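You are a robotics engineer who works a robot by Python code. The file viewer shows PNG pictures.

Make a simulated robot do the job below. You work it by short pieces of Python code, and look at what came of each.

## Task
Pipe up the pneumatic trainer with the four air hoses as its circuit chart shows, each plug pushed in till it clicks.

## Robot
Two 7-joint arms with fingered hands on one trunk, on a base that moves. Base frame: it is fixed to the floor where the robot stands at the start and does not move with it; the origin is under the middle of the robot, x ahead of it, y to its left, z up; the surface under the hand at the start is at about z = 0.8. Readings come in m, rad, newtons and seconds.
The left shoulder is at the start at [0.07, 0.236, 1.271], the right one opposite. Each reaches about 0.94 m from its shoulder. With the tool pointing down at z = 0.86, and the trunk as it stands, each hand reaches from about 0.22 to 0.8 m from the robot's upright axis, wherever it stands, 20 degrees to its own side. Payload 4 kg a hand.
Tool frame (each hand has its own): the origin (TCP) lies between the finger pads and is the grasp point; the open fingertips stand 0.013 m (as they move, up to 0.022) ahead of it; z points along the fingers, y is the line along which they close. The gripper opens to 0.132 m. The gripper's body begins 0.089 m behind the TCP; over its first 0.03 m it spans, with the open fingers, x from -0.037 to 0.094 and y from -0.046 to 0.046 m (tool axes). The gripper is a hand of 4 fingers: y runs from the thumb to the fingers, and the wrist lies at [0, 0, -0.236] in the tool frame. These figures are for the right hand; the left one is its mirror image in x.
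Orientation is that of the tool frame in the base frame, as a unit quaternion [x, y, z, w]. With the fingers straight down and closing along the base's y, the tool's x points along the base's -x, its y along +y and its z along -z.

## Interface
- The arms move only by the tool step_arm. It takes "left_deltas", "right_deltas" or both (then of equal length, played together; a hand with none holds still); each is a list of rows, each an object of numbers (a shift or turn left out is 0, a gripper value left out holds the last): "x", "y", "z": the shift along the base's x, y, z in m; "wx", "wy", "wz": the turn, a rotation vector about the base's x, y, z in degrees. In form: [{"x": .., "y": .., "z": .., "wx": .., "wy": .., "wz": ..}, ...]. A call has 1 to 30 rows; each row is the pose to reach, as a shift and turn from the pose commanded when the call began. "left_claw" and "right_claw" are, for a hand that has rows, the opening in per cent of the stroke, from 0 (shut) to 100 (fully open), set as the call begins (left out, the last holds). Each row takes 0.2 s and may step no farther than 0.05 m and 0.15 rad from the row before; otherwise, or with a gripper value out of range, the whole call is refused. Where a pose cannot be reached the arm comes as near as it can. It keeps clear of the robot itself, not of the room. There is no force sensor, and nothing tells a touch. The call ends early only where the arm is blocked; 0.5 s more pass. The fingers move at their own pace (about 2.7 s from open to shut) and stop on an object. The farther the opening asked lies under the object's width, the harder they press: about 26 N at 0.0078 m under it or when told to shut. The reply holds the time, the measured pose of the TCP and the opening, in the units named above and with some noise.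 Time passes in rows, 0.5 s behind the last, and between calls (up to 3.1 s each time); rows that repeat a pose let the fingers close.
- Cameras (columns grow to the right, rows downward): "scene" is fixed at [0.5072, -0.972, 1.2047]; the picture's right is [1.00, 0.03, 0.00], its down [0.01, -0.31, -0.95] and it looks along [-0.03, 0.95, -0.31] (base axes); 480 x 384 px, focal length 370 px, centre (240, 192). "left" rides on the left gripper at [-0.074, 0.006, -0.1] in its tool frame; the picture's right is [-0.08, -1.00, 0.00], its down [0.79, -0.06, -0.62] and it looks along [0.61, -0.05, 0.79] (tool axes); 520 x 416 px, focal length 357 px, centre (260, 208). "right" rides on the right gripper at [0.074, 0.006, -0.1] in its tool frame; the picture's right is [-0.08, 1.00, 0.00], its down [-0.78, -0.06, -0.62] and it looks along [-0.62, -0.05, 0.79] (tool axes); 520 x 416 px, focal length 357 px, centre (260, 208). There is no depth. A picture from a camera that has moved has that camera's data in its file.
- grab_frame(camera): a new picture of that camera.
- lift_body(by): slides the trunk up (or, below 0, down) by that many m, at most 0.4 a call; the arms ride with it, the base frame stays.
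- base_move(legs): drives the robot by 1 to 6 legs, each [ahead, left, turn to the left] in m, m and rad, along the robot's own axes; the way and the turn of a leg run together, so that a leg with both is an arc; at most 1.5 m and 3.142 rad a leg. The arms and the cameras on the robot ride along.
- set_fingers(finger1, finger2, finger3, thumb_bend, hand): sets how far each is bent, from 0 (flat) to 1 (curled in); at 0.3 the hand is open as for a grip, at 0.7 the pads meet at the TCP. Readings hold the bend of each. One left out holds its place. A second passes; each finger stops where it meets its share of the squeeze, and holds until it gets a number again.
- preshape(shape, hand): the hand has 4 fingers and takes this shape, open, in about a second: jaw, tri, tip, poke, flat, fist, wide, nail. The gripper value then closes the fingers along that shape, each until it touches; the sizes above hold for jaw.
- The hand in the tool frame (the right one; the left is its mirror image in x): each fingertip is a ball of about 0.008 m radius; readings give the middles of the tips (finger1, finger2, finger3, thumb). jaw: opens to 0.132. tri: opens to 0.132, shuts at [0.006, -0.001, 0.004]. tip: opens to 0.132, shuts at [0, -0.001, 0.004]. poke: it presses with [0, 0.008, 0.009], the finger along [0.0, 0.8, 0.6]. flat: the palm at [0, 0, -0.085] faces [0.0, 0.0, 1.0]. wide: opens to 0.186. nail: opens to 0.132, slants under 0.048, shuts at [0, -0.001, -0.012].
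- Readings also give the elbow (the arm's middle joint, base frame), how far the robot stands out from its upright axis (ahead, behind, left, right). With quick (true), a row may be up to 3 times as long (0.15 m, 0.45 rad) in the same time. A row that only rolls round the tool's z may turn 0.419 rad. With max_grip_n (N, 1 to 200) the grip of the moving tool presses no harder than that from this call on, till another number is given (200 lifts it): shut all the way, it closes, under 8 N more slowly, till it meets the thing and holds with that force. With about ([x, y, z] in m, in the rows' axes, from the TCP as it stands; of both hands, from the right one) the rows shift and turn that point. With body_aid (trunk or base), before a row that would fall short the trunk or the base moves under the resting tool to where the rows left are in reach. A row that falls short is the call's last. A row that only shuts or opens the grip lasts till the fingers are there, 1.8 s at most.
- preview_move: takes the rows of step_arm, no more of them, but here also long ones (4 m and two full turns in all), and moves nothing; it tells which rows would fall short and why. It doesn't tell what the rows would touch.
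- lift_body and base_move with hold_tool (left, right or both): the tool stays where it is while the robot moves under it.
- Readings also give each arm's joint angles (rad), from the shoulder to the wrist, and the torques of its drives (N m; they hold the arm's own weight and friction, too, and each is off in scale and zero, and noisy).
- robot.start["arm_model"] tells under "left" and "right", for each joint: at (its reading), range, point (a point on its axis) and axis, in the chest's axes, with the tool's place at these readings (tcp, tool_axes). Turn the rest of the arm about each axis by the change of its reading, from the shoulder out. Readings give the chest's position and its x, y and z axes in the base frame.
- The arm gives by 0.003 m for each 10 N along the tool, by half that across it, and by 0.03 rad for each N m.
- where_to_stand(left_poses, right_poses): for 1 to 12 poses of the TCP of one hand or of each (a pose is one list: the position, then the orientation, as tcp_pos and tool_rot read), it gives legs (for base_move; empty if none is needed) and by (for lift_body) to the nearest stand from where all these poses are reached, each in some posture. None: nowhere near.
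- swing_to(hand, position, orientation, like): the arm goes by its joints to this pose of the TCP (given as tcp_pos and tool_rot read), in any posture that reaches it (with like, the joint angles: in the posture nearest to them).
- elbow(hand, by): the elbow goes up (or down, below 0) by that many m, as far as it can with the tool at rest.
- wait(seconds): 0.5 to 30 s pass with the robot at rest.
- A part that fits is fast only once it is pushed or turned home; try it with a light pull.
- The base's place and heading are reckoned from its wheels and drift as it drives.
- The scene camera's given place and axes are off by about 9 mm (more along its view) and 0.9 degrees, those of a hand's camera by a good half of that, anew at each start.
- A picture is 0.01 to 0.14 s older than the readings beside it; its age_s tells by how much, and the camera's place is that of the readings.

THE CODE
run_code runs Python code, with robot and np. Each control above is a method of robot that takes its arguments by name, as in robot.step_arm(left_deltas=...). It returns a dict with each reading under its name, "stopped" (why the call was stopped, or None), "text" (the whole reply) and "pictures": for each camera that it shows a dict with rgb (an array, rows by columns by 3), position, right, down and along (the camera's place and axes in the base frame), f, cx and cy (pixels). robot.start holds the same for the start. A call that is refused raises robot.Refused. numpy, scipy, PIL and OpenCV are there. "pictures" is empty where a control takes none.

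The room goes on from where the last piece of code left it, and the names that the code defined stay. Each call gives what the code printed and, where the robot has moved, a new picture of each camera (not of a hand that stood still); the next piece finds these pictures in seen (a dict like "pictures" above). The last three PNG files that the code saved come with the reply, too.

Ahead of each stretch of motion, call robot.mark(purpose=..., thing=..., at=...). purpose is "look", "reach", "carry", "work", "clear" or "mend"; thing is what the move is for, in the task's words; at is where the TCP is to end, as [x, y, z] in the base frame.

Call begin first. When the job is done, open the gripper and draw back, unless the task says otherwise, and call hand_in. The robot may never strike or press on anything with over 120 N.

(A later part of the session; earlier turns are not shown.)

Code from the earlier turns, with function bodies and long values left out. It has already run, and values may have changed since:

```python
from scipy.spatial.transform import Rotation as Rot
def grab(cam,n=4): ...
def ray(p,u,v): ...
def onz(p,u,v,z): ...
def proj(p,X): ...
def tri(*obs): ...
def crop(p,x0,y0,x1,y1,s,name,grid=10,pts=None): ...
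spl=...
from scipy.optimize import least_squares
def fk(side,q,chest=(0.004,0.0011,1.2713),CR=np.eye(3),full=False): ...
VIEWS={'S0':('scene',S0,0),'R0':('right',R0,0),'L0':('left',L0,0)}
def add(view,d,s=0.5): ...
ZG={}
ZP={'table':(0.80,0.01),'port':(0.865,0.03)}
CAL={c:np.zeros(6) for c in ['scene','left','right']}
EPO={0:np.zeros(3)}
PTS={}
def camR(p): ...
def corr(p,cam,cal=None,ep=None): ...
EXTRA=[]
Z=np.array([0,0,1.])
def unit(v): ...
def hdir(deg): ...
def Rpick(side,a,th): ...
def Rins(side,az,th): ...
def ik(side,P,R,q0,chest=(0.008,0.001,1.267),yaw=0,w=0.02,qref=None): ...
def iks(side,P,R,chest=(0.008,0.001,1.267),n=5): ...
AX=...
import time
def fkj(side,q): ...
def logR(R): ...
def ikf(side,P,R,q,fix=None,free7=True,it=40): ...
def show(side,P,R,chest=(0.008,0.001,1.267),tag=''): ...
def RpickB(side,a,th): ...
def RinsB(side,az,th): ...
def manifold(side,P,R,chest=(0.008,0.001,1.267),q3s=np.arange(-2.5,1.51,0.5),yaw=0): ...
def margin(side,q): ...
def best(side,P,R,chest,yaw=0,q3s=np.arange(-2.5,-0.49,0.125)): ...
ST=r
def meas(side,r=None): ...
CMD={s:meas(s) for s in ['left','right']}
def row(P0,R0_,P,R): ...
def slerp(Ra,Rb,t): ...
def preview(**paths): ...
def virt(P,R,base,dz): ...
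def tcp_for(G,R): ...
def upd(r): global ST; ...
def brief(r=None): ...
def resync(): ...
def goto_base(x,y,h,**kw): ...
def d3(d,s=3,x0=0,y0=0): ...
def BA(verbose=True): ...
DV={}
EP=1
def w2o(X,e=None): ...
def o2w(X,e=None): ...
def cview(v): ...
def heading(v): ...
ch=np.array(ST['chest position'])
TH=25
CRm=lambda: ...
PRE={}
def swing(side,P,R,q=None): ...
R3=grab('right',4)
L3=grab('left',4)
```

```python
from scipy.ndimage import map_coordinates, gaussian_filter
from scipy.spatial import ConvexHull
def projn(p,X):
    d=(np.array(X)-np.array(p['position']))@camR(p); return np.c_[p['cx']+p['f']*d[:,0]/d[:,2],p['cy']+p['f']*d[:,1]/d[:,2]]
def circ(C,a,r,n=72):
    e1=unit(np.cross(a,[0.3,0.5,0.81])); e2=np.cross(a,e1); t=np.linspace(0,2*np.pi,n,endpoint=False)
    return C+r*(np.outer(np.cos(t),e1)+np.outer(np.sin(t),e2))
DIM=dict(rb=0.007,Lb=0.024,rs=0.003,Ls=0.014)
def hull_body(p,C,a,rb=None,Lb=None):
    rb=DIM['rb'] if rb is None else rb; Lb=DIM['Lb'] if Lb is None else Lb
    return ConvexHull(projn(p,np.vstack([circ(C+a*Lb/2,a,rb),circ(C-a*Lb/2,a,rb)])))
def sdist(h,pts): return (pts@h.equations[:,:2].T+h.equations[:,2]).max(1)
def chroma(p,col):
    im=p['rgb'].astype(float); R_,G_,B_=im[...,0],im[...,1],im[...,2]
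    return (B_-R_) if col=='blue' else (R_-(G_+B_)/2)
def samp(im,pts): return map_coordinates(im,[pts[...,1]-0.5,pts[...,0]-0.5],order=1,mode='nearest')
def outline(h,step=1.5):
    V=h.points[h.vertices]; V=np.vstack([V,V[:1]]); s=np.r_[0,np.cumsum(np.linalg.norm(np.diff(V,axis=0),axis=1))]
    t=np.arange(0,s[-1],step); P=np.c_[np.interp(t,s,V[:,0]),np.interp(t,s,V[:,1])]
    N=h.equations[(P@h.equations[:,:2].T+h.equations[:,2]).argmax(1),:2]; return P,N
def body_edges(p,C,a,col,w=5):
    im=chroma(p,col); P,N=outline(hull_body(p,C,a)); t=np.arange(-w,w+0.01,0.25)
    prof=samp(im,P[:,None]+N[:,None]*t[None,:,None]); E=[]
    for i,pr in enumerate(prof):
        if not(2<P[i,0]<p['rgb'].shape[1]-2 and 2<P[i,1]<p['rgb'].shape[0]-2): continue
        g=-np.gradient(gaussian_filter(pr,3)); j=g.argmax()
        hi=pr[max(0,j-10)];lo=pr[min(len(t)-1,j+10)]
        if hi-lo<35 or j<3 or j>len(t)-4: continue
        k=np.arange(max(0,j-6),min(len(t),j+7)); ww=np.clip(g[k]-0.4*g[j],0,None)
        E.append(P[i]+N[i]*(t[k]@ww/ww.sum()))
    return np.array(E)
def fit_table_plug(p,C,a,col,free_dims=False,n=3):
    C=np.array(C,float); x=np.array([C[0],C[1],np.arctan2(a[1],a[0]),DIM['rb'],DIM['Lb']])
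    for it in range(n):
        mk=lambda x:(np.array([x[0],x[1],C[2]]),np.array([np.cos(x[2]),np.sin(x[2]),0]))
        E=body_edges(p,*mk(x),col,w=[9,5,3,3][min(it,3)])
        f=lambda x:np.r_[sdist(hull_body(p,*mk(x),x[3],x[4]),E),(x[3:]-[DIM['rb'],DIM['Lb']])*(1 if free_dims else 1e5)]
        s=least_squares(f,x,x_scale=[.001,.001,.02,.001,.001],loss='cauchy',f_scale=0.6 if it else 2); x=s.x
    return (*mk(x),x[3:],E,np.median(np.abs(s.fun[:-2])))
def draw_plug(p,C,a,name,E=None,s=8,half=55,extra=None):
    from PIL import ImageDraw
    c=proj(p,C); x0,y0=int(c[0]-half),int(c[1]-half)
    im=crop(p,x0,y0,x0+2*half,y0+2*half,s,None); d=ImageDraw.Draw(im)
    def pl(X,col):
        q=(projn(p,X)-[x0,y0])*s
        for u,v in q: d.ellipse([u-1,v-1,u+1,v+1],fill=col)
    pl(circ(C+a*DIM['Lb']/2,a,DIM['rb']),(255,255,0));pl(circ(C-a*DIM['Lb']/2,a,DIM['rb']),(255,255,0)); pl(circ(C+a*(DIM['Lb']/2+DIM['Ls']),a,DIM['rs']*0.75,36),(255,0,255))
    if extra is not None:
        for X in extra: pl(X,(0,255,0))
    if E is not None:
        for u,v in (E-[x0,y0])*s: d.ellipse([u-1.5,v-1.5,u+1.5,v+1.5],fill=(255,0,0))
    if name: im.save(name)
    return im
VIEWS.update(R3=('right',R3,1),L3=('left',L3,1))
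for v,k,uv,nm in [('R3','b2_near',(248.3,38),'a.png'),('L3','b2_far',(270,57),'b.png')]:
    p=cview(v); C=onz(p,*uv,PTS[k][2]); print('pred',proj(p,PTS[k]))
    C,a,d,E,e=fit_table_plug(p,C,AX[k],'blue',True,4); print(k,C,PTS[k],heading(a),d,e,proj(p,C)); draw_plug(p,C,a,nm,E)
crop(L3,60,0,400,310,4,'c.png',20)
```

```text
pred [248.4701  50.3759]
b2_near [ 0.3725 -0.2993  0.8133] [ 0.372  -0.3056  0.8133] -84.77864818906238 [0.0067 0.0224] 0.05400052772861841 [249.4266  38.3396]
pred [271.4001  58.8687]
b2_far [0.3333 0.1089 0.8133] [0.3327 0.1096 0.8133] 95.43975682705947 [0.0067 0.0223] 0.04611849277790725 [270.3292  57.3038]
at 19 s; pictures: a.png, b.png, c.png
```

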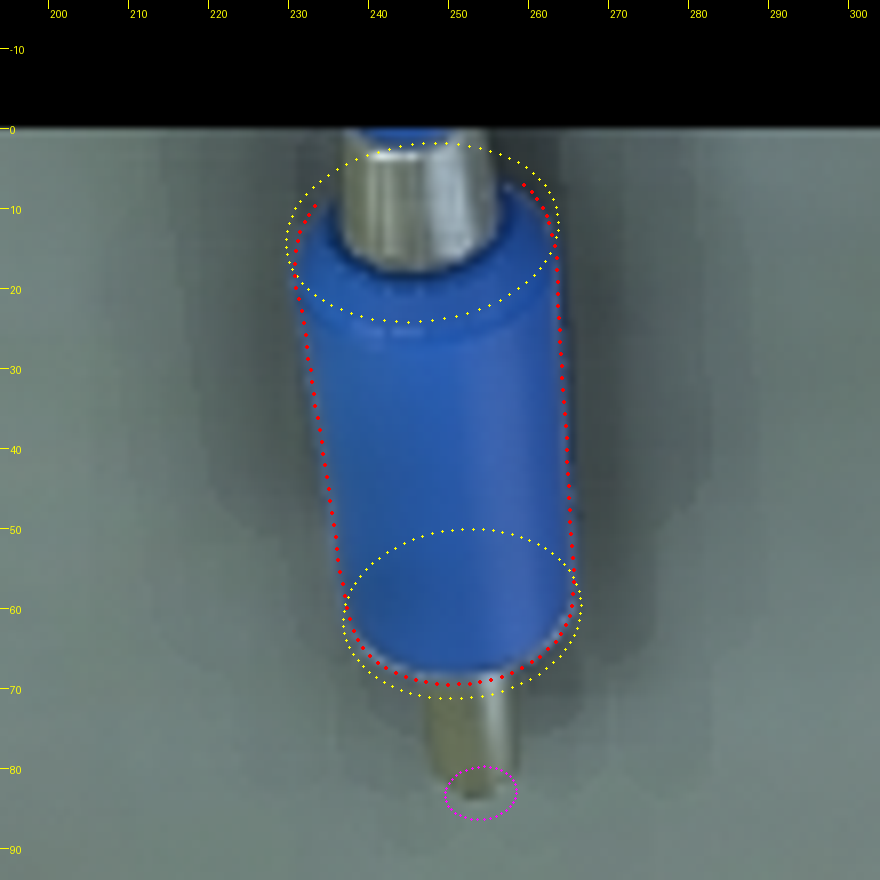

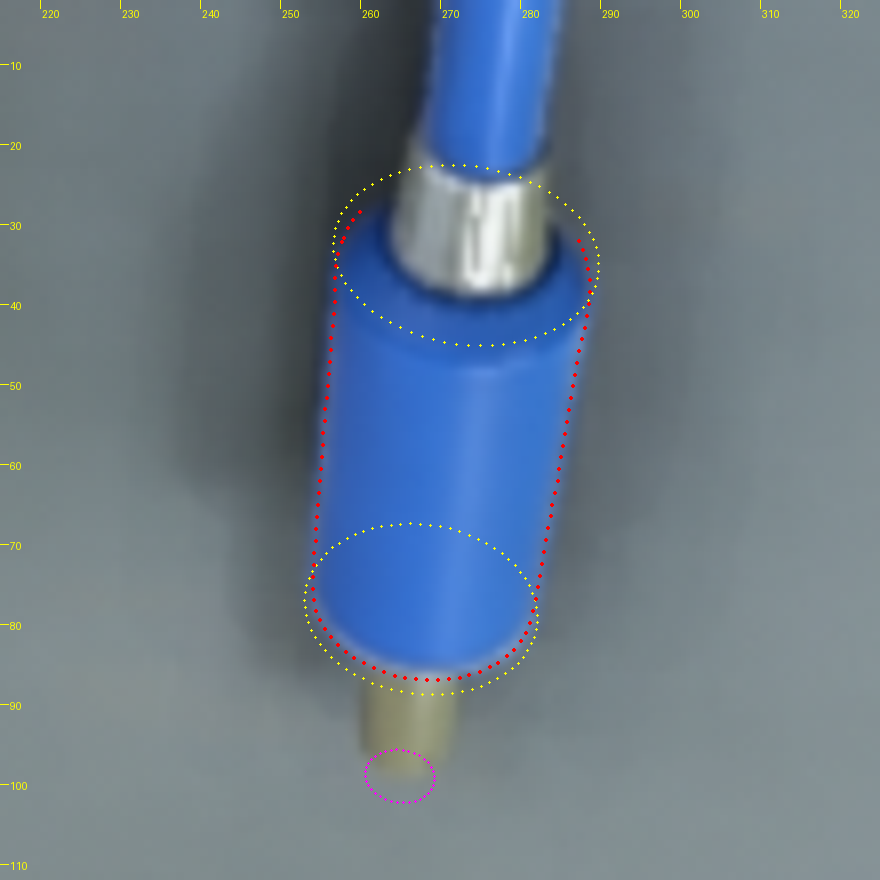

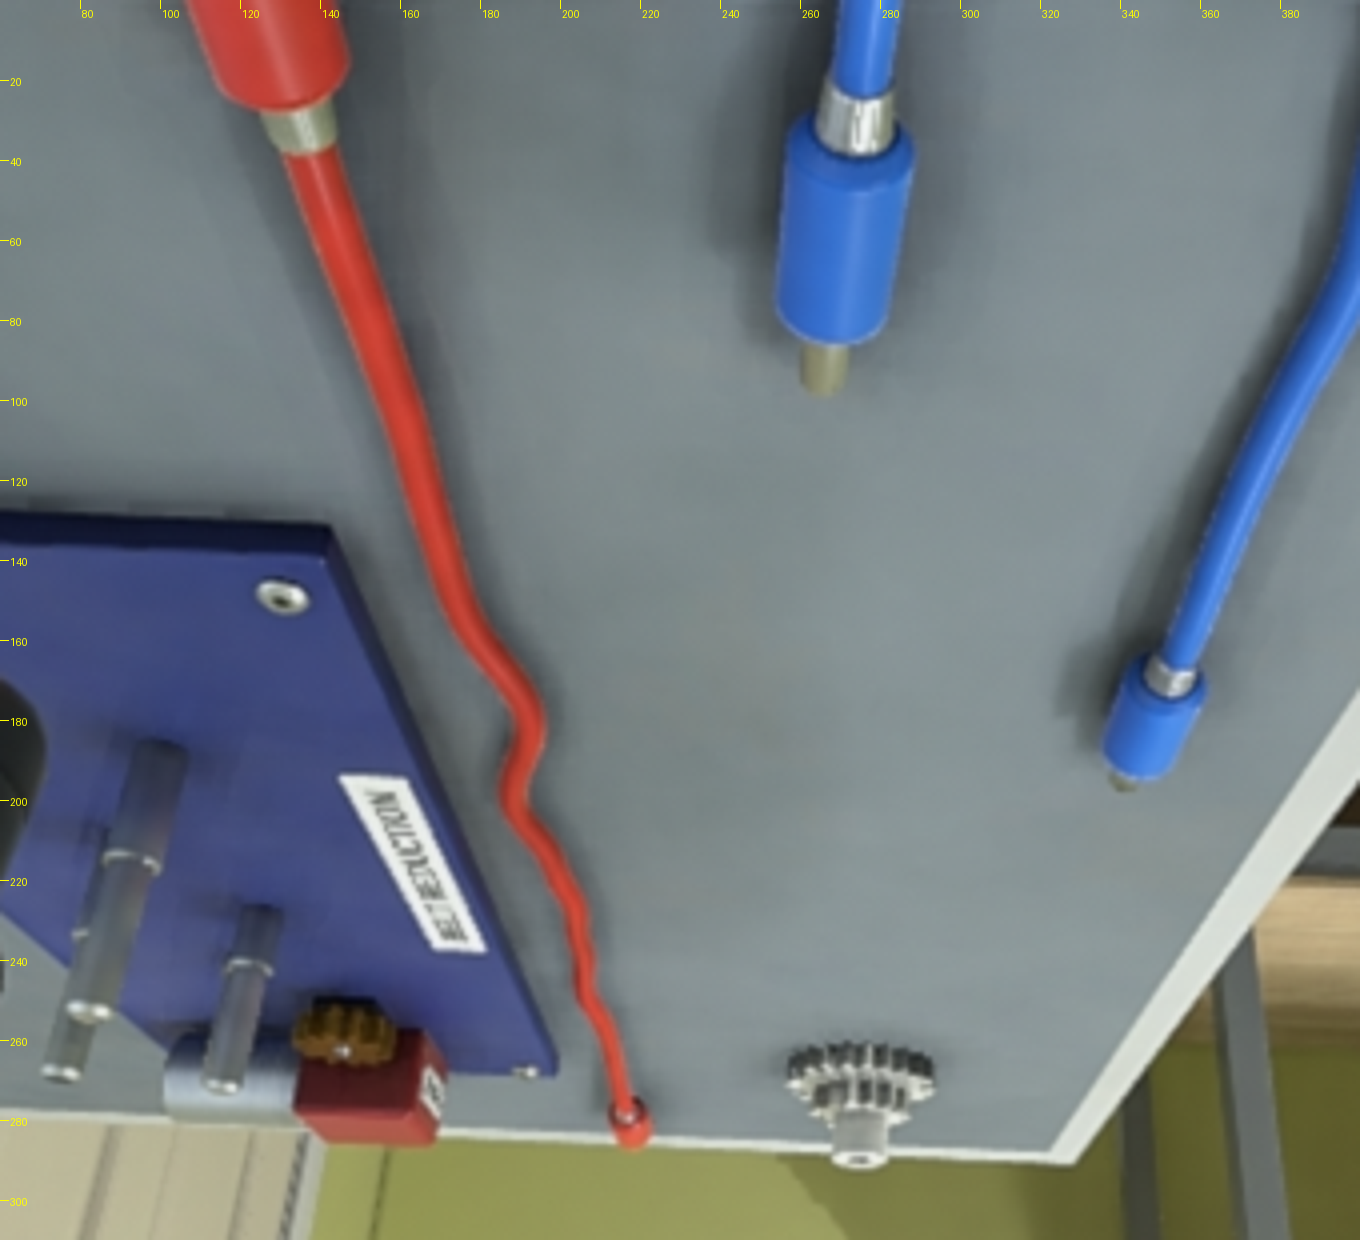

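```python
DIM.update(rb=0.0068,Lb=0.0226,Ls=0.0135)
for k in spl: ZG[k]=('table',0.007)
add('R3',{'b2_near':(249.43,38.34)},0.3); add('L3',{'b2_far':(270.33,57.3)},0.3)
add('L3',d3({'bs1':(282,598),'bs2':(525,1072),'silverH':(859,1159),'b1_far':(1153,718),'red_far':(630,1123)},4,60,0),0.6)
s=BA()
AX['b2_near']=hdir(-84.8);AX['b2_far']=hdir(95.4)
print(PTS['b2_near'],PTS['b2_far'])
def ease(t): return t*t*(3-2*t)
def line(Pa,Ra,Pb,Rb,n=None,v=0.04,w=0.12,smooth=True):
    d=np.linalg.norm(Pb-Pa); ang=np.linalg.norm(Rot.from_matrix(Rb@Ra.T).as_rotvec())
    if n is None: n=max(2,int(np.ceil((1.3 if smooth else 1)*max(d/v,ang/w))))
    ts=[(i+1)/n for i in range(n)]
    if smooth: ts=[0.4*t+0.6*ease(t) for t in ts]
    return [(Pa+(Pb-Pa)*t,slerp(Ra,Rb,t)) for t in ts]
def play(claw=None,**kw):
    paths={s:kw.pop(s) for s in ['left','right'] if s in kw}
    n=max(len(p) for p in paths.values()); paths={s:list(p)+[p[-1]]*(n-len(p)) for s,p in paths.items()}
    for i in range(0,n,30):
        a={s+'_deltas':[row(*CMD[s],P,R) for P,R in p[i:i+30]] for s,p in paths.items()}
        if claw and i==0: a.update({s+'_claw':c for s,c in claw.items()})
        r=upd(robot.step_arm(**a,**kw))
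        for s,p in paths.items(): CMD[s]=p[min(i+29,n-1)]
        if r.get('stopped'): print(r['text']); break
    return r
HOSE={'right':'b2_near','left':'b2_far'}
GT=np.array([0,-0.001,0.007])
def pickpose(side,dz=0,back=0.0):
    k=HOSE[side]; R=Rpick(side,Rot.from_rotvec([0,0,-EPO[EP][2]]).apply(AX[k]),TH)
    return tcp_for(w2o(PTS[k]-AX[k]*back),R)+dz*Z,R
paths={s:line(*CMD[s],*pickpose(s,0.02),n=9) for s in HOSE}
print(preview(**paths)['text'])
robot.mark(purpose='reach',thing='blue hose plugs',at=paths['right'][-1][0].tolist())
r=play(claw={'left':25,'right':25},**paths); brief(); print(r['left_fingertips'],r['right_fingertips'],r['right_bend'])
```

```text
rms 0.30 z {'table': (0.8035, 0.0025), 'port': (0.8631, 0.0026)}
scene [-0.0073 -0.0024  0.0091 -0.0034  0.0014 -0.0013] sd [0.0023 0.0034 0.0033 0.0037 0.0033 0.0039]
left [ 0.0033 -0.0003 -0.0015 -0.0006 -0.0033  0.001 ] sd [0.0029 0.0031 0.0036 0.0017 0.0023 0.002 ]
right [-0.0022  0.0105  0.0017 -0.0004  0.001  -0.0001] sd [0.0033 0.0033 0.0031 0.0019 0.0021 0.0021]
{0: array([0., 0., 0.]), 1: array([-0.0001,  0.0007,  0.0015])}
[ 0.3721 -0.3034  0.8104] [0.3328 0.1101 0.8105]
every row is in reach
left fingertips at the last pose, as now bent (base frame): [[0.438, 0.09, 0.838], [0.408, 0.115, 0.832], [0.434, 0.131, 0.857], [0.258, 0.101, 0.833]]
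right fingertips at the last pose, as now bent (base frame): [[0.472, -0.267, 0.838], [0.446, -0.297, 0.832], [0.475, -0.308, 0.857], [0.297, -0.31, 0.833]]
t 21.5 base [-0.1199, -0.1556, 0.106] trunk [-0.934, 0.006]
left [0.3358 0.1066 0.8365] err mm [ 1.5  0.5 -0.4] deg [0.28 0.04 0.17] w 0.0339 q [ 0.27  0.26 -0.75  1.38  0.19 -1.68  0.46] elb [0.03 0.17 1.13]
right [ 0.3719 -0.3024  0.8358] err mm [-0.5 -0.8 -1. ] deg [-0.01  0.1  -0.16] w 0.0357 q [ 0.27  0.23 -0.74  1.37  0.09 -1.7   0.57] elb [ 0.1  -0.43  1.13]
[[-0.0228, 0.1015, -0.0096], [0.0007, 0.0201, 0.0039], [0.0233, 0.1016, -0.0095], [-0.0003, -0.0282, 0.0029]] [[0.0229, 0.1032, -0.0124], [0.0005, 0.0203, 0.0038], [-0.0232, 0.1021, -0.0133], [0.0008, -0.0309, 0.0041]] [0.01, 0.62, 0.01, 0.58]
at 21 s; pictures: scene, right, left
```

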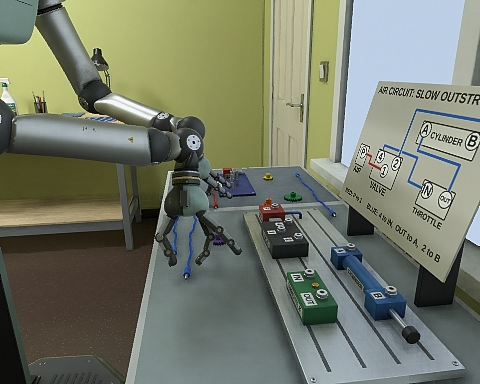

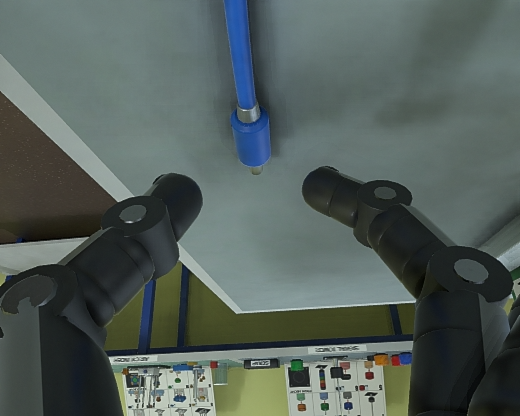

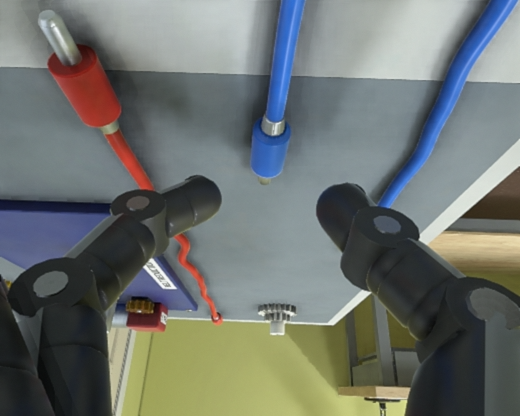

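```python
R4=grab('right',4);L4=grab('left',4); ST4=ST
VIEWS.update(R4=('right',R4,1),L4=('left',L4,1))
for v,k,side,nm in [('R4','b2_near','right','a.png'),('L4','b2_far','left','b.png')]:
    p=cview(v); print('pred',proj(p,PTS[k]))
    C,a,d,E,e=fit_table_plug(p,PTS[k],AX[k],'blue',True,4); print(k,C,PTS[k],heading(a),d,e,proj(p,C))
    P,R=meas(side); ft=np.array(ST[side+'_fingertips']); ex=[]
    for i in [1,3]:
        X=o2w(P+R@ft[i]); ex.append(circ(X,unit(X-p['position']),0.008)); print('tip',i,proj(p,X),0.008*p['f']/((X-p['position'])@p['along']))
    draw_plug(p,C,a,nm,E,s=6,half=125,extra=ex)
```

```text
pred [252.7086 137.9975]
b2_near [ 0.3718 -0.3026  0.8104] [ 0.3721 -0.3034  0.8104] -84.61935903069418 [0.0067 0.0215] 0.08808472791002941 [252.0655 136.7076]
tip 1 [312.4904 181.7449] 22.682388335735425
tip 3 [169.0433 189.5811] 22.33340933305921
pred [268.795  150.7746]
b2_far [0.3329 0.1083 0.8105] [0.3328 0.1101 0.8105] 95.41797508647136 [0.0067 0.0216] 0.07360872329823565 [269.4021 148.0082]
tip 1 [203.8203 198.3481] 22.527046405128957
tip 3 [339.1622 206.3454] 22.393515022730085
at 21 s; pictures: a.png, b.png
```

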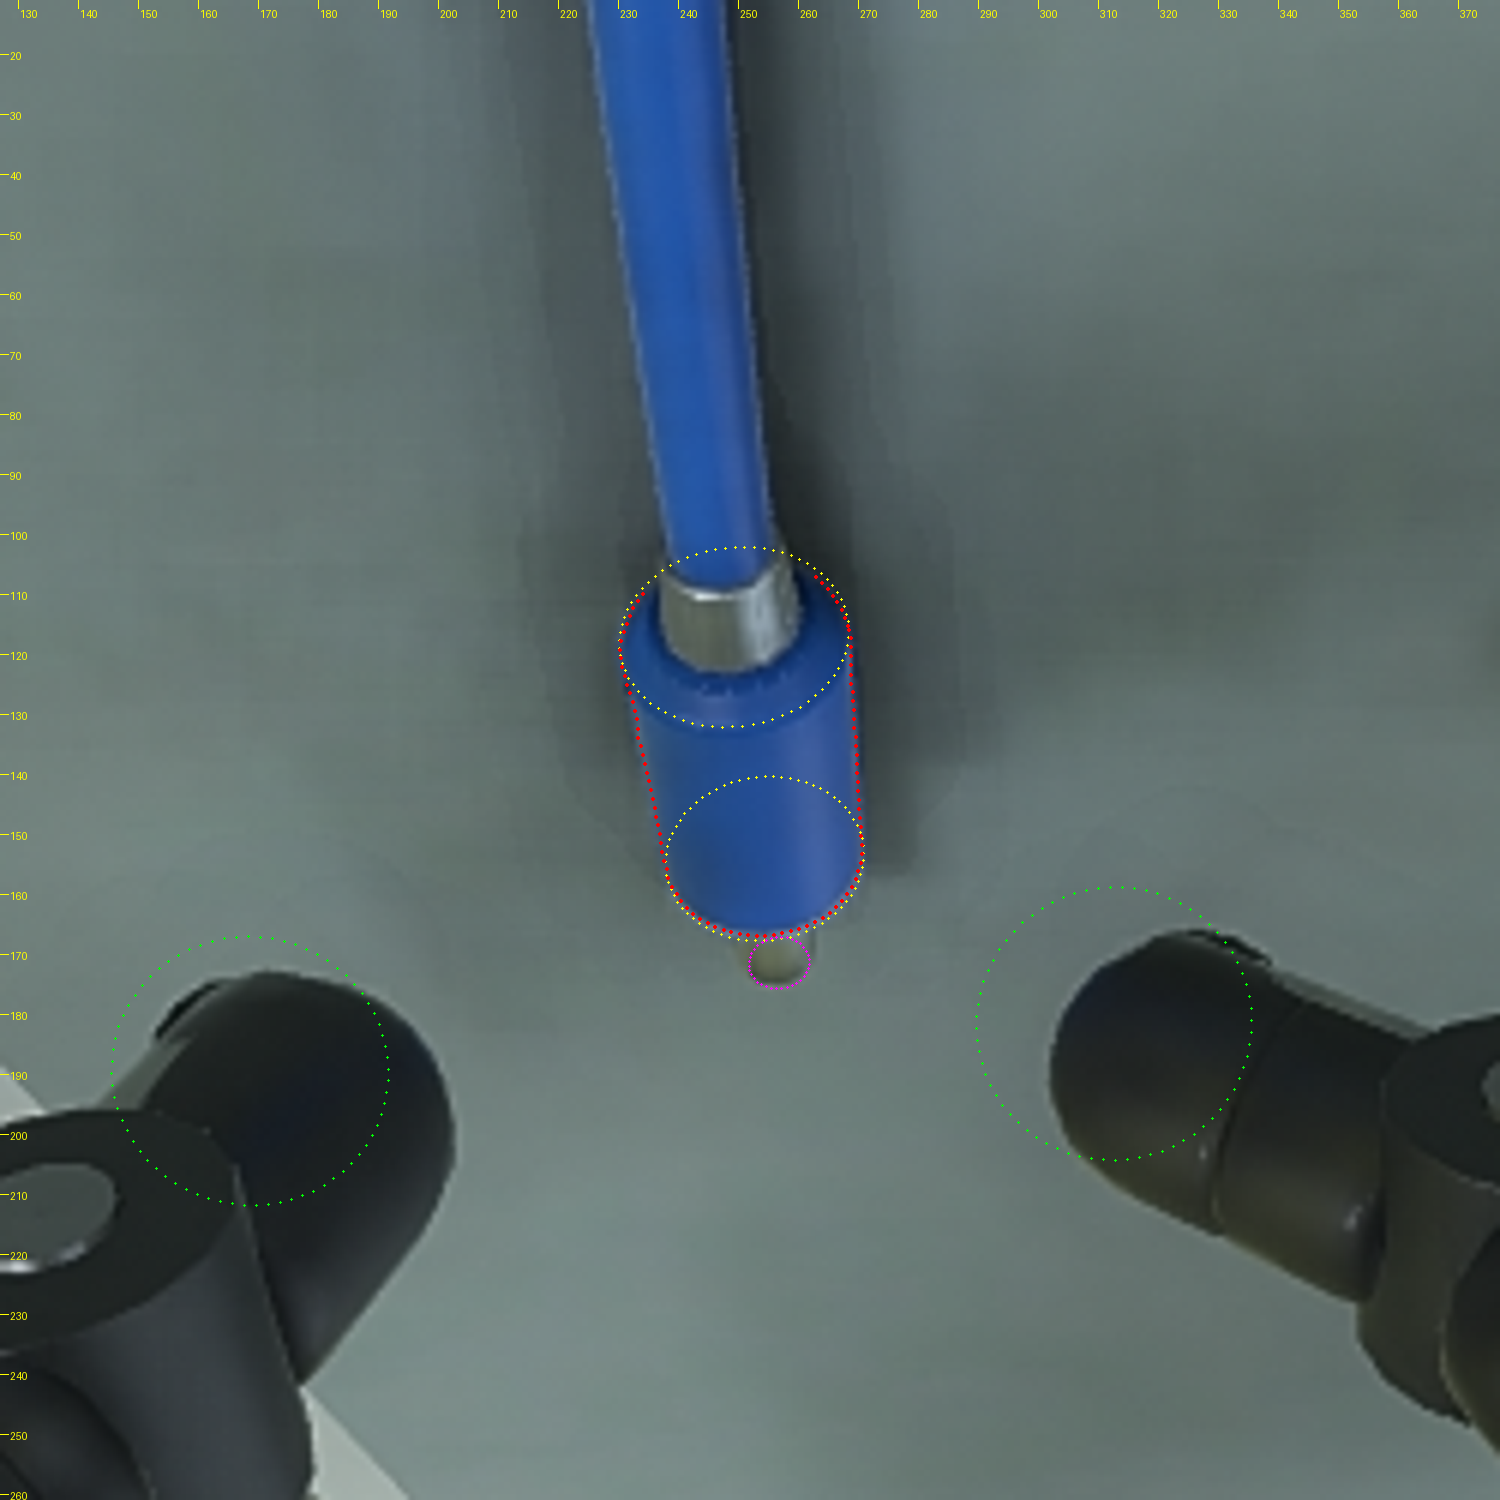

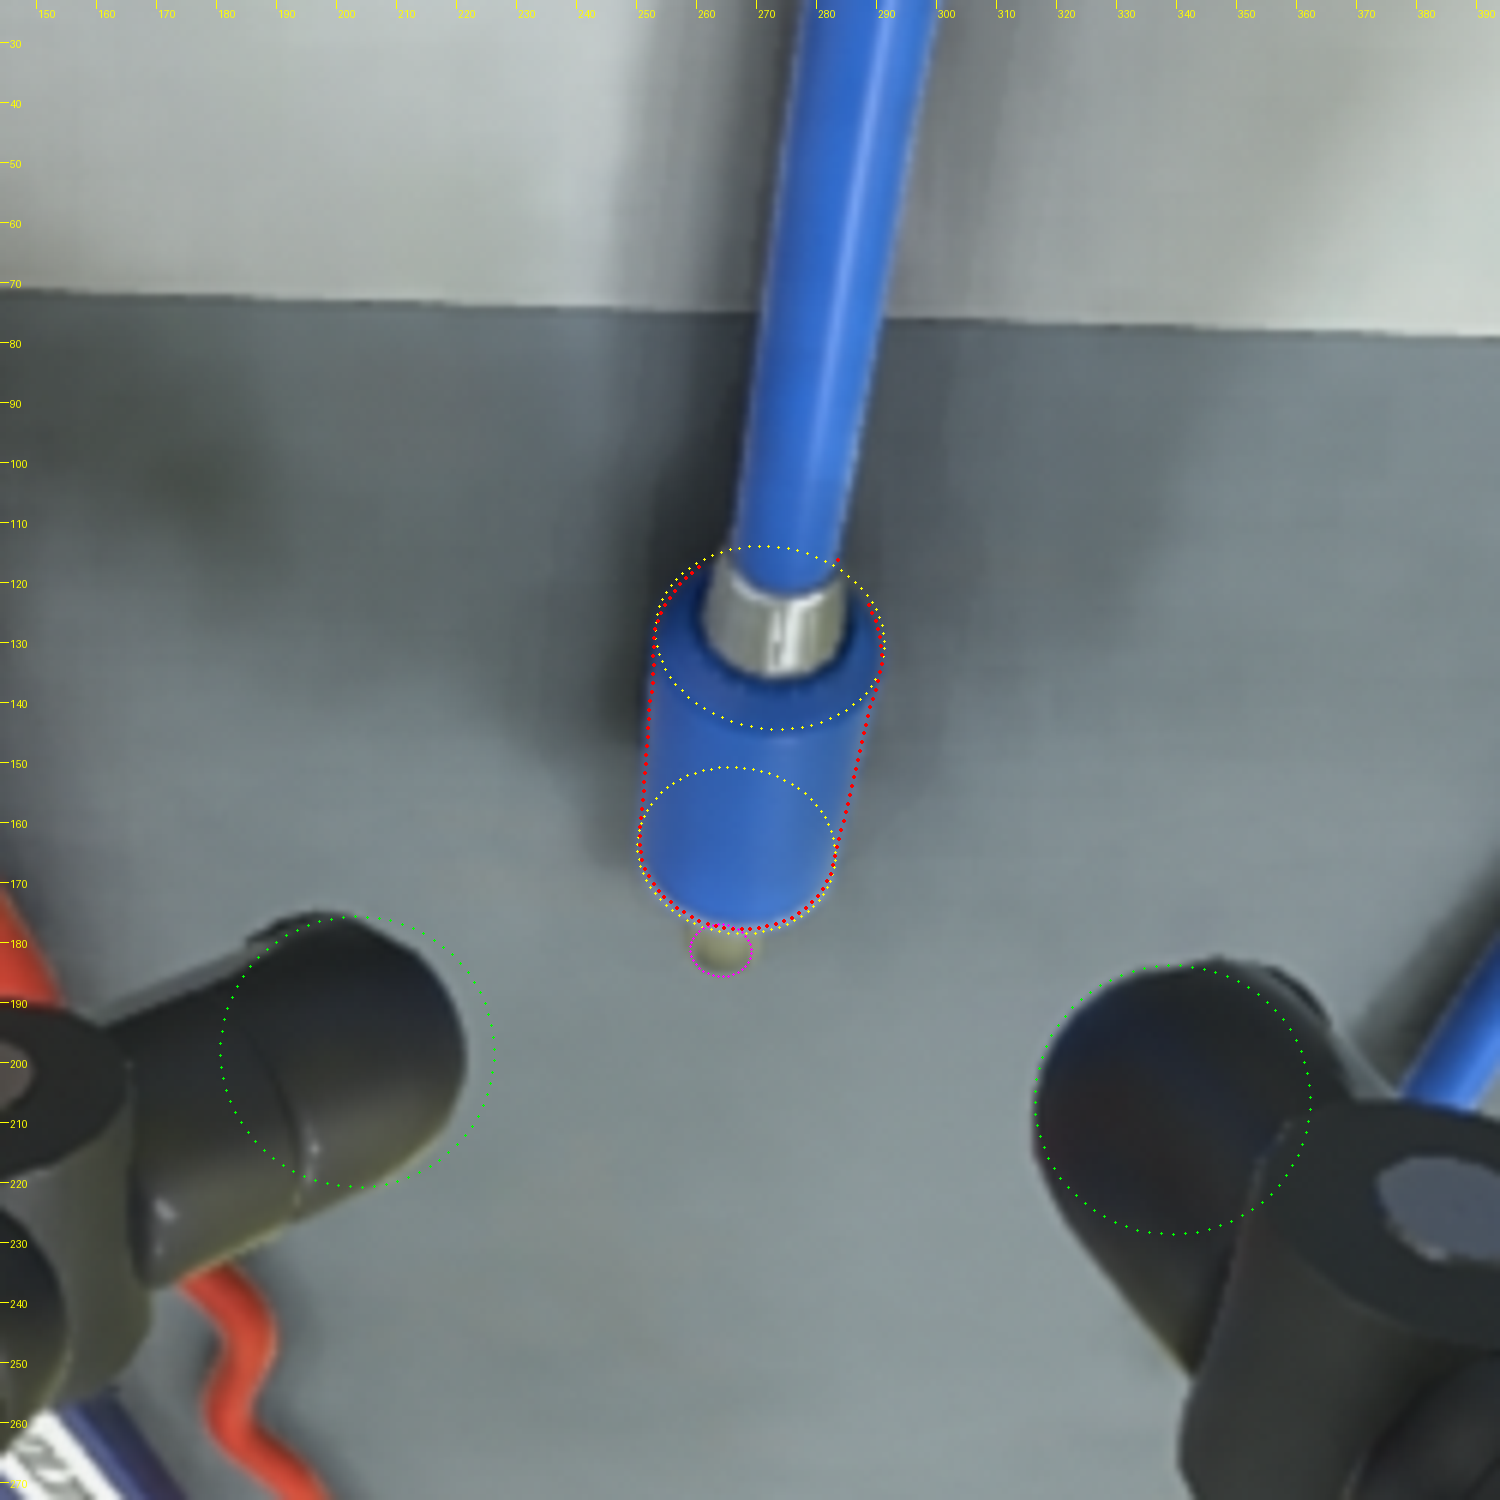

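```python
def cam_in_tool(p,st,side):
    P,R=meas(side,st); q=dict(p); q['position']=R.T@(np.array(p['position'])-P)
    for k in ['right','down','along']: q[k]=R.T@np.array(p[k])
    return q
CT={}
for side,lst in [('right',[(robot.start['pictures']['right'],robot.start),(R4,ST4)]),('left',[(robot.start['pictures']['left'],robot.start),(L4,ST4)])]:
    qs=[cam_in_tool(p,st,side) for p,st in lst]
    for q in qs: print(side,q['position'],q['along'],q['right'])
    CT[side]=dict(qs[0]); 
    for k in ['position','right','down','along']: CT[side][k]=np.mean([q[k] for q in qs],0)
def sph_ext(p,X,r):
    d=X-p['position']; D=np.linalg.norm(d); n=d/D
    q=projn(p,circ(X-n*r*r/D,n,r*np.sqrt(1-r*r/D/D),180)); return q[:,0].min(),q[:,0].max(),q[:,1].min()
FT=[('right',ST4['right_fingertips'][1],0.008,0,302,166),('right',ST4['right_fingertips'][3],0.009,1,203,173),
    ('left',ST4['left_fingertips'][1],0.008,1,221.7,175),('left',ST4['left_fingertips'][3],0.009,0,316,183),
    ('right',[0,0.074,0.005],0.008,0,444.2,156.6),('right',[0,-0.0755,0.004],0.009,1,79.8,182),
    ('left',[0,0.074,0.005],0.008,1,71.7,165.3),('left',[0,-0.076,0.004],0.009,0,441,192.7)]
def ftres(cal,ep=None,zv=None,P=None):
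    r=[]; ps={s:corr(CT[s],s,cal[s]) for s in CT}
    for side,X,rad,i,u,v in FT:
        e=sph_ext(ps[side],np.array(X),rad); r+=[(e[i]-u)/1.5,(e[2]-v)/1.5]
    return np.array(r)
print(ftres(CAL)*1.5)
EXTRA[:]=[ftres]
add('R4',{'b2_near':(252.07,136.7)},0.3); add('L4',{'b2_far':(269.4,148.0)},0.3)
t0=time.time(); s=BA(); print(ftres(CAL)*1.5,time.time()-t0)
print(PTS['b2_near'],PTS['b2_far']); print({v:DV[v] for v in ['R3','R4','L3','L4']})
for v,k,side in [('R3','b2_near','right'),('R4','b2_near','right'),('L3','b2_far','left'),('L4','b2_far','left')]:
    C,a,d,E,e=fit_table_plug(cview(v),PTS[k],AX[k],'blue',True,4); print(k,C,heading(a),d,e)
```

```text
right [ 0.0748  0.005  -0.102 ] [-0.6156 -0.0468  0.7867] [-0.0775  0.997  -0.0013]
right [ 0.0733  0.0064 -0.0999] [-0.6173 -0.0478  0.7853] [-0.0757  0.9971  0.0012]
left [-0.0751  0.0037 -0.1009] [ 0.6164 -0.0493  0.7859] [-0.0796 -0.9968 -0.0002]
left [-0.0738  0.0049 -0.1011] [ 0.6146 -0.0452  0.7875] [-0.0756 -0.9971  0.0017]
[-10.6694  -6.6558  -5.923   -8.081    2.2369   1.7708  -5.0181  -0.7458  -4.0344  -8.0046  -0.0508  -6.9589   1.1135  -2.38    -4.2526  -2.7444]
rms 0.29 z {'table': (0.801, 0.0011), 'port': (0.8605, 0.0014)}
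scene [-0.0073 -0.0016  0.0095 -0.005   0.0037 -0.0013] sd [0.0022 0.0026 0.0032 0.0029 0.0026 0.0031]
left [ 0.0039 -0.0008 -0.0014 -0.001  -0.0039  0.0031] sd [0.0025 0.0029 0.0027 0.0006 0.0005 0.0007]
right [-0.0036  0.0135  0.0034 -0.0024 -0.0019  0.001 ] sd [0.0026 0.0028 0.0022 0.0006 0.0005 0.0009]
{0: array([0., 0., 0.]), 1: array([-0.0006, -0.0006,  0.0024])}
[-5.6282  0.5764 -1.7504 -0.7195  3.0225  3.0284 -2.7865  0.5736  1.7823 -0.9973  2.8336  0.5381 -0.59   -1.3147 -0.074  -1.3478] 6.304919242858887
[ 0.3703 -0.3034  0.8079] [0.3321 0.1106 0.8081]
{'R3': array([ 0.0002, -0.0001, -0.    , -0.0001, -0.0001, -0.0001]), 'R4': array([-0.0003,  0.0002,  0.    ,  0.0003,  0.0003,  0.0001]), 'L3': array([-0.0003,  0.0002,  0.0004,  0.0004, -0.0003, -0.0002]), 'L4': array([-0.0002,  0.0001,  0.    ,  0.0001,  0.0002,  0.    ])}
b2_near [ 0.3703 -0.3034  0.8079] -84.55109329668183 [0.0068 0.0218] 0.03820025069872912
b2_near [ 0.3703 -0.3034  0.8079] -84.45641540021693 [0.0067 0.0215] 0.07526135807236756
b2_far [0.3321 0.1106 0.8081] 95.45246755499775 [0.0068 0.0217] 0.038611164619140936
b2_far [0.3321 0.1106 0.8081] 95.46456482690886 [0.0068 0.0218] 0.06727372585650926
at 21 s; pictures: none, as the robot has not moved
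```

```python
for side,sg in [('right',1),('left',-1)]:
    al=unit([-0.616*sg,-0.0475,0.7863]); ri=np.array([-0.077,0.997*sg,0]); ri=unit(ri-al*(ri@al))
    CT[side].update(position=np.array([0.0742*sg,0.0056,-0.1005]),along=al,right=ri,down=np.cross(al,ri))
ZP['table']=(0.80,0.002)
DIM.update(rb=0.0068,Lb=0.0217)
s=BA(); print(ftres(CAL)*1.5)
AX['b2_near']=hdir(-84.5);AX['b2_far']=hdir(95.45)
GT=np.array([0,-0.001,0.004])
paths={s:line(*CMD[s],*pickpose(s,0.0022,0.002),n=5) for s in HOSE}
for s in paths: print(s,paths[s][-1][0]-CMD[s][0])
r=play(**paths); brief(); print(r['left_fingertips'],r['right_fingertips'],r['right_joint torques'],r['left_joint torques'])
```

```text
rms 0.29 z {'table': (0.8012, 0.001), 'port': (0.8607, 0.0013)}
scene [-0.0073 -0.0027  0.0091 -0.0038  0.0036 -0.0016] sd [0.0022 0.0026 0.0032 0.0029 0.0025 0.0031]
left [ 0.0033 -0.0011 -0.0025  0.0002 -0.0038  0.0027] sd [0.0025 0.0029 0.0027 0.0006 0.0005 0.0007]
right [-0.003   0.0135  0.0022 -0.0024 -0.0014  0.0008] sd [0.0026 0.0028 0.0022 0.0006 0.0004 0.0009]
{0: array([0., 0., 0.]), 1: array([ 0.0001, -0.0008,  0.0022])}
[-5.4529  0.6677 -1.6735 -0.7408  3.2286  3.0241 -2.541   0.5877  2.1203 -0.7884  2.8028  0.4284 -0.4526 -1.34    0.2265 -1.3238]
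right [-0.0016  0.0014 -0.0228]
left [-0.001   0.0003 -0.0228]
t 22.8 base [-0.1199, -0.1556, 0.106] trunk [-0.934, 0.006]
left [0.3341 0.1051 0.8145] err mm [ 0.8 -1.3  0.4] deg [0.28 0.04 0.16] w 0.0324 q [ 0.27  0.24 -0.76  1.3   0.19 -1.62  0.47] elb [0.03 0.16 1.13]
right [ 0.3705 -0.2983  0.8155] err mm [-0.4  1.9  1.5] deg [-0.19  0.22  0.14] w 0.0334 q [ 0.28  0.21 -0.76  1.29  0.1  -1.64  0.58] elb [ 0.1  -0.43  1.13]
[[-0.0233, 0.098, -0.0085], [-0.0001, 0.0243, 0.0064], [0.0235, 0.0984, -0.0072], [0.0005, -0.0255, 0.0026]] [[0.0223, 0.1012, -0.0098], [0.0005, 0.0245, 0.0045], [-0.0237, 0.1025, -0.0123], [0.001, -0.0262, 0.0032]] [14.11, -1.46, 2.38, 6.87, 0.18, 0.11, 0.16] [17.84, -2.33, 2.42, 8.77, 0.21, 0.35, -0.04]
at 23 s; pictures: scene, right, left
```

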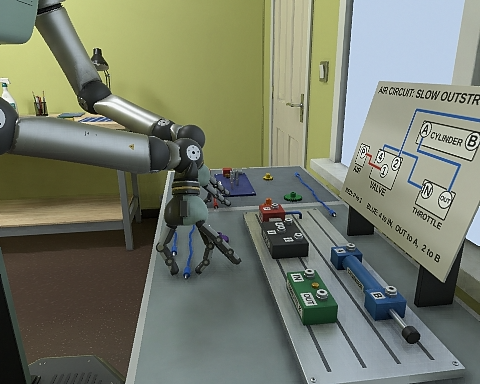

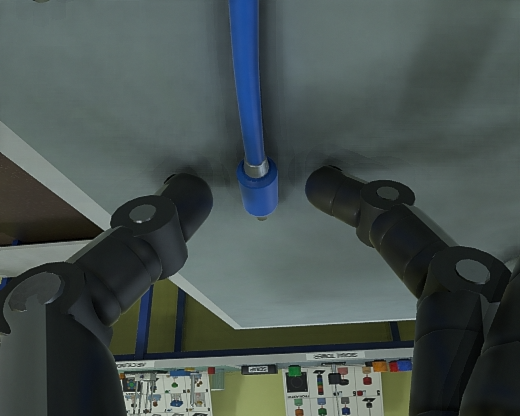

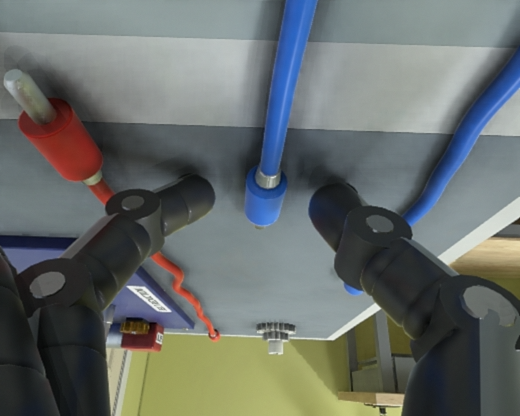

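```python
def toolcam(side,p):
    q=corr(CT[side],side); q['rgb']=p['rgb']; return q
def a_tool(side): t=np.radians(TH); return np.array([(-1 if side=='right' else 1)*np.cos(t),0,np.sin(t)])
def fit_free(p,C,a,col,n=4,sC=0.01,sa=0.2,excl=None):
    C0=np.array(C,float);a0=unit(a); e1=unit(np.cross(a0,[0,1,0.01]));e2=np.cross(a0,e1)
    mk=lambda x:(C0+x[:3],unit(a0+x[3]*e1+x[4]*e2)); x=np.zeros(5)
    for it in range(n):
        E=body_edges(p,*mk(x),col,w=[9,5,3,3,3,3][it])
        if excl is not None: E=E[excl(E)]
        f=lambda x:np.r_[sdist(hull_body(p,*mk(x)),E),x[:3]/sC*0.3,x[3:]/sa*0.3]
        s=least_squares(f,x,x_scale=[.001,.001,.001,.02,.02],loss='cauchy',f_scale=0.4 if it>1 else 2); x=s.x
    return (*mk(x),E,np.median(np.abs(s.fun[:-5])))
def ang_report(side,a):
    a0=a_tool(side); return 'lean %.1f side %.1f'%(np.degrees(np.arctan2(a[2],abs(a[0]))),np.degrees(np.arcsin(a[1])))
R5=grab('right',4);L5=grab('left',4); ST5=ST
for side,p,nm in [('right',R5,'a.png'),('left',L5,'b.png')]:
    q=toolcam(side,p); C,a,E,e=fit_free(q,GT+0.002*a_tool(side),a_tool(side),'blue')
    up=Rpick(side,[1,0,0],TH).T@Z; ft=np.array(ST[side+'_fingertips'])
    print(side,C,ang_report(side,a),e,len(E),'tips above plug',(ft[[1,3]]-C)@up,'along',(ft[[1,3]]-C)@a)
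    draw_plug(q,C,a,nm,E,s=6,half=90)
```

```text
right [ 0.0012 -0.001   0.0067] lean 25.8 side -0.1 0.08905984664392008 91 tips above plug [0.0023 0.0033] along [-0.0004 -0.0013]
left [-0.0004 -0.0018  0.0073] lean 26.5 side -0.4 0.07236585510790405 92 tips above plug [0.001  0.0047] along [-0.0003 -0.0011]
at 23 s; pictures: a.png, b.png
```

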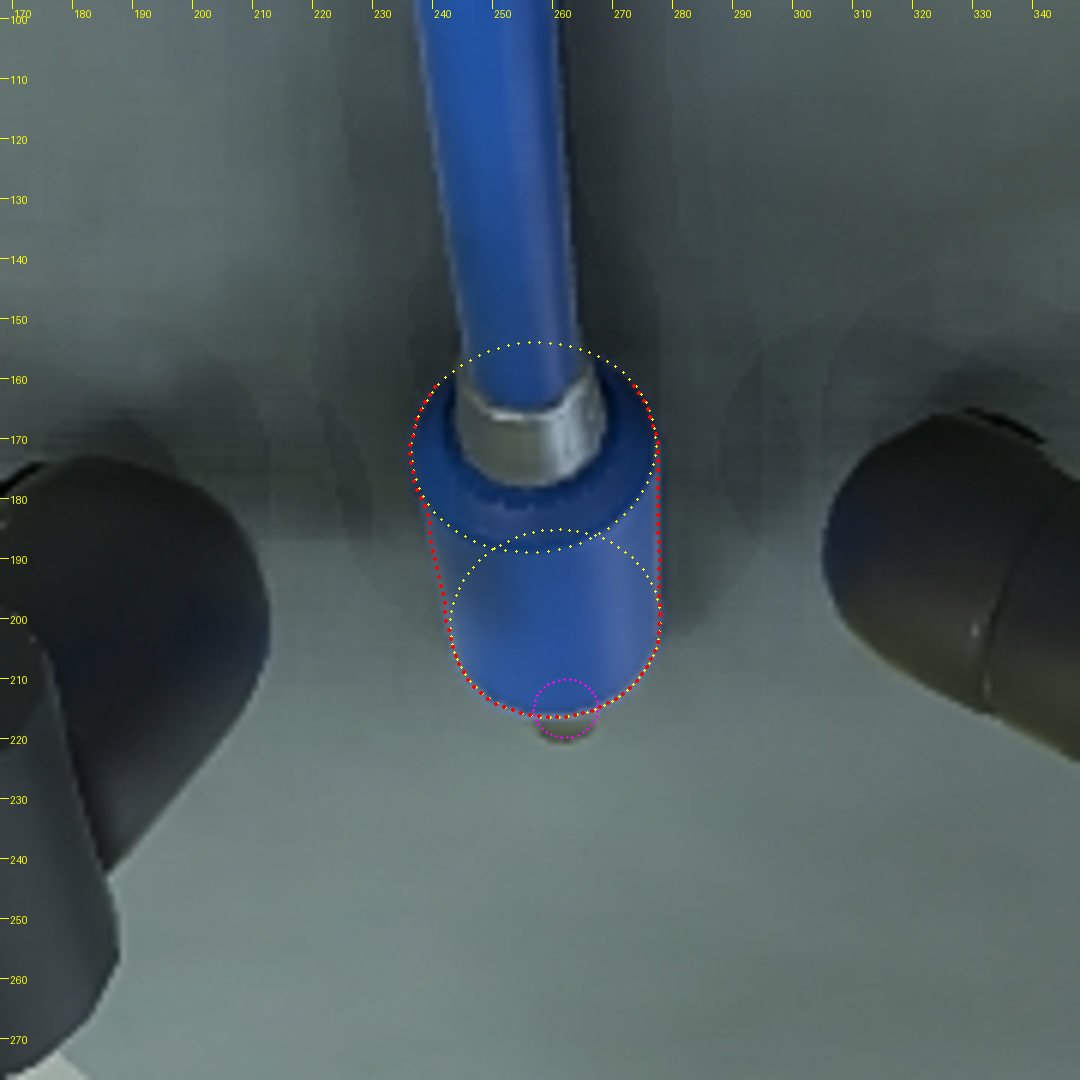

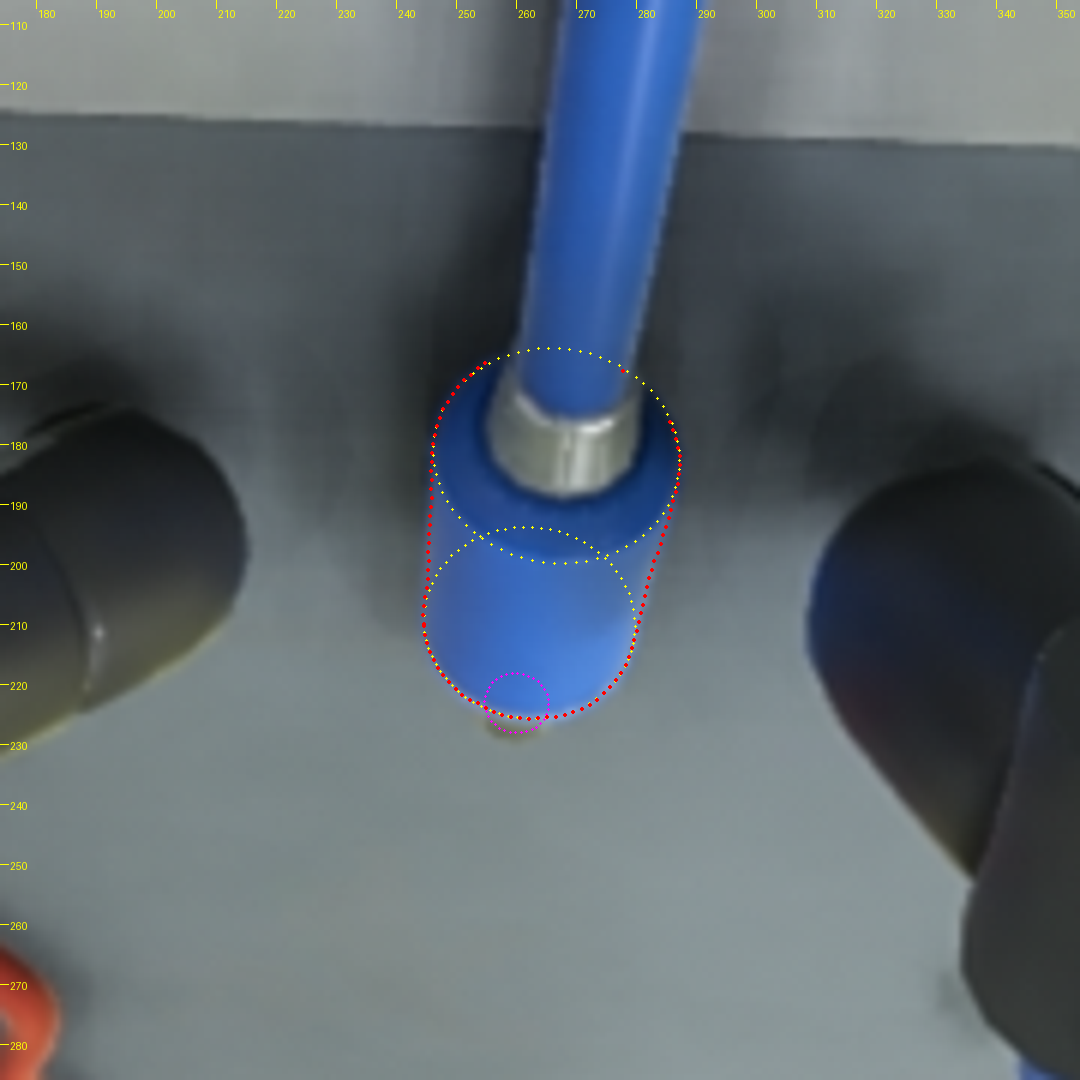

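```python
paths={s:[(CMD[s][0]-0.001*Z,CMD[s][1])]*5 for s in HOSE}
r=play(claw={'left':0,'right':0},**paths); brief(); print(r['left_fingertips'],r['right_fingertips'],r['right_bend'],r['left_bend'])
def inhand(side,col='blue',nm=None,p=None,C0=None,a0=None,n=4):
    p=grab(side,n) if p is None else p
    q=toolcam(side,p); C,a,E,e=fit_free(q,GT+0.002*a_tool(side) if C0 is None else C0,a_tool(side) if a0 is None else a0,col)
    print(side,'C',C,ang_report(side,a),'res %.2f'%e,len(E))
    if nm: draw_plug(q,C,a,nm,E,s=7,half=70)
    return C,a,p
IH={s:inhand(s,nm=n) for s,n in [('right','a.png'),('left','b.png')]}
```

```text
t 24.3 base [-0.12, -0.1556, 0.106] trunk [-0.934, 0.006]
left [0.3317 0.1039 0.815 ] err mm [-1.6 -2.5  1.9] deg [0.26 0.39 0.08] w 0.0071 q [ 0.27  0.23 -0.75  1.29  0.18 -1.63  0.46] elb [0.03 0.16 1.13]
right [ 0.3699 -0.2975  0.8162] err mm [-1.   2.7  3.2] deg [-0.2   0.37  0.1 ] w 0.0062 q [ 0.28  0.21 -0.76  1.28  0.09 -1.64  0.58] elb [ 0.1  -0.42  1.13]
[[-0.0233, 0.1012, -0.011], [-0.0001, 0.0079, 0.0062], [0.0235, 0.0984, -0.0072], [0.0006, -0.0202, 0.0039]] [[0.0225, 0.1003, -0.0094], [0.0001, 0.0105, 0.0056], [-0.0237, 0.1025, -0.0123], [0.0001, -0.0173, 0.0044]] [0.03, 0.69, 0.01, 0.66] [0.01, 0.7, 0.05, 0.65]
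right C [ 0.0003 -0.0043  0.0085] lean 24.7 side -1.6 res 0.16 77
left C [ 0.0007 -0.0058  0.0099] lean 23.8 side -2.8 res 0.25 93
at 24 s; pictures: scene, right, left, a.png, b.png
```

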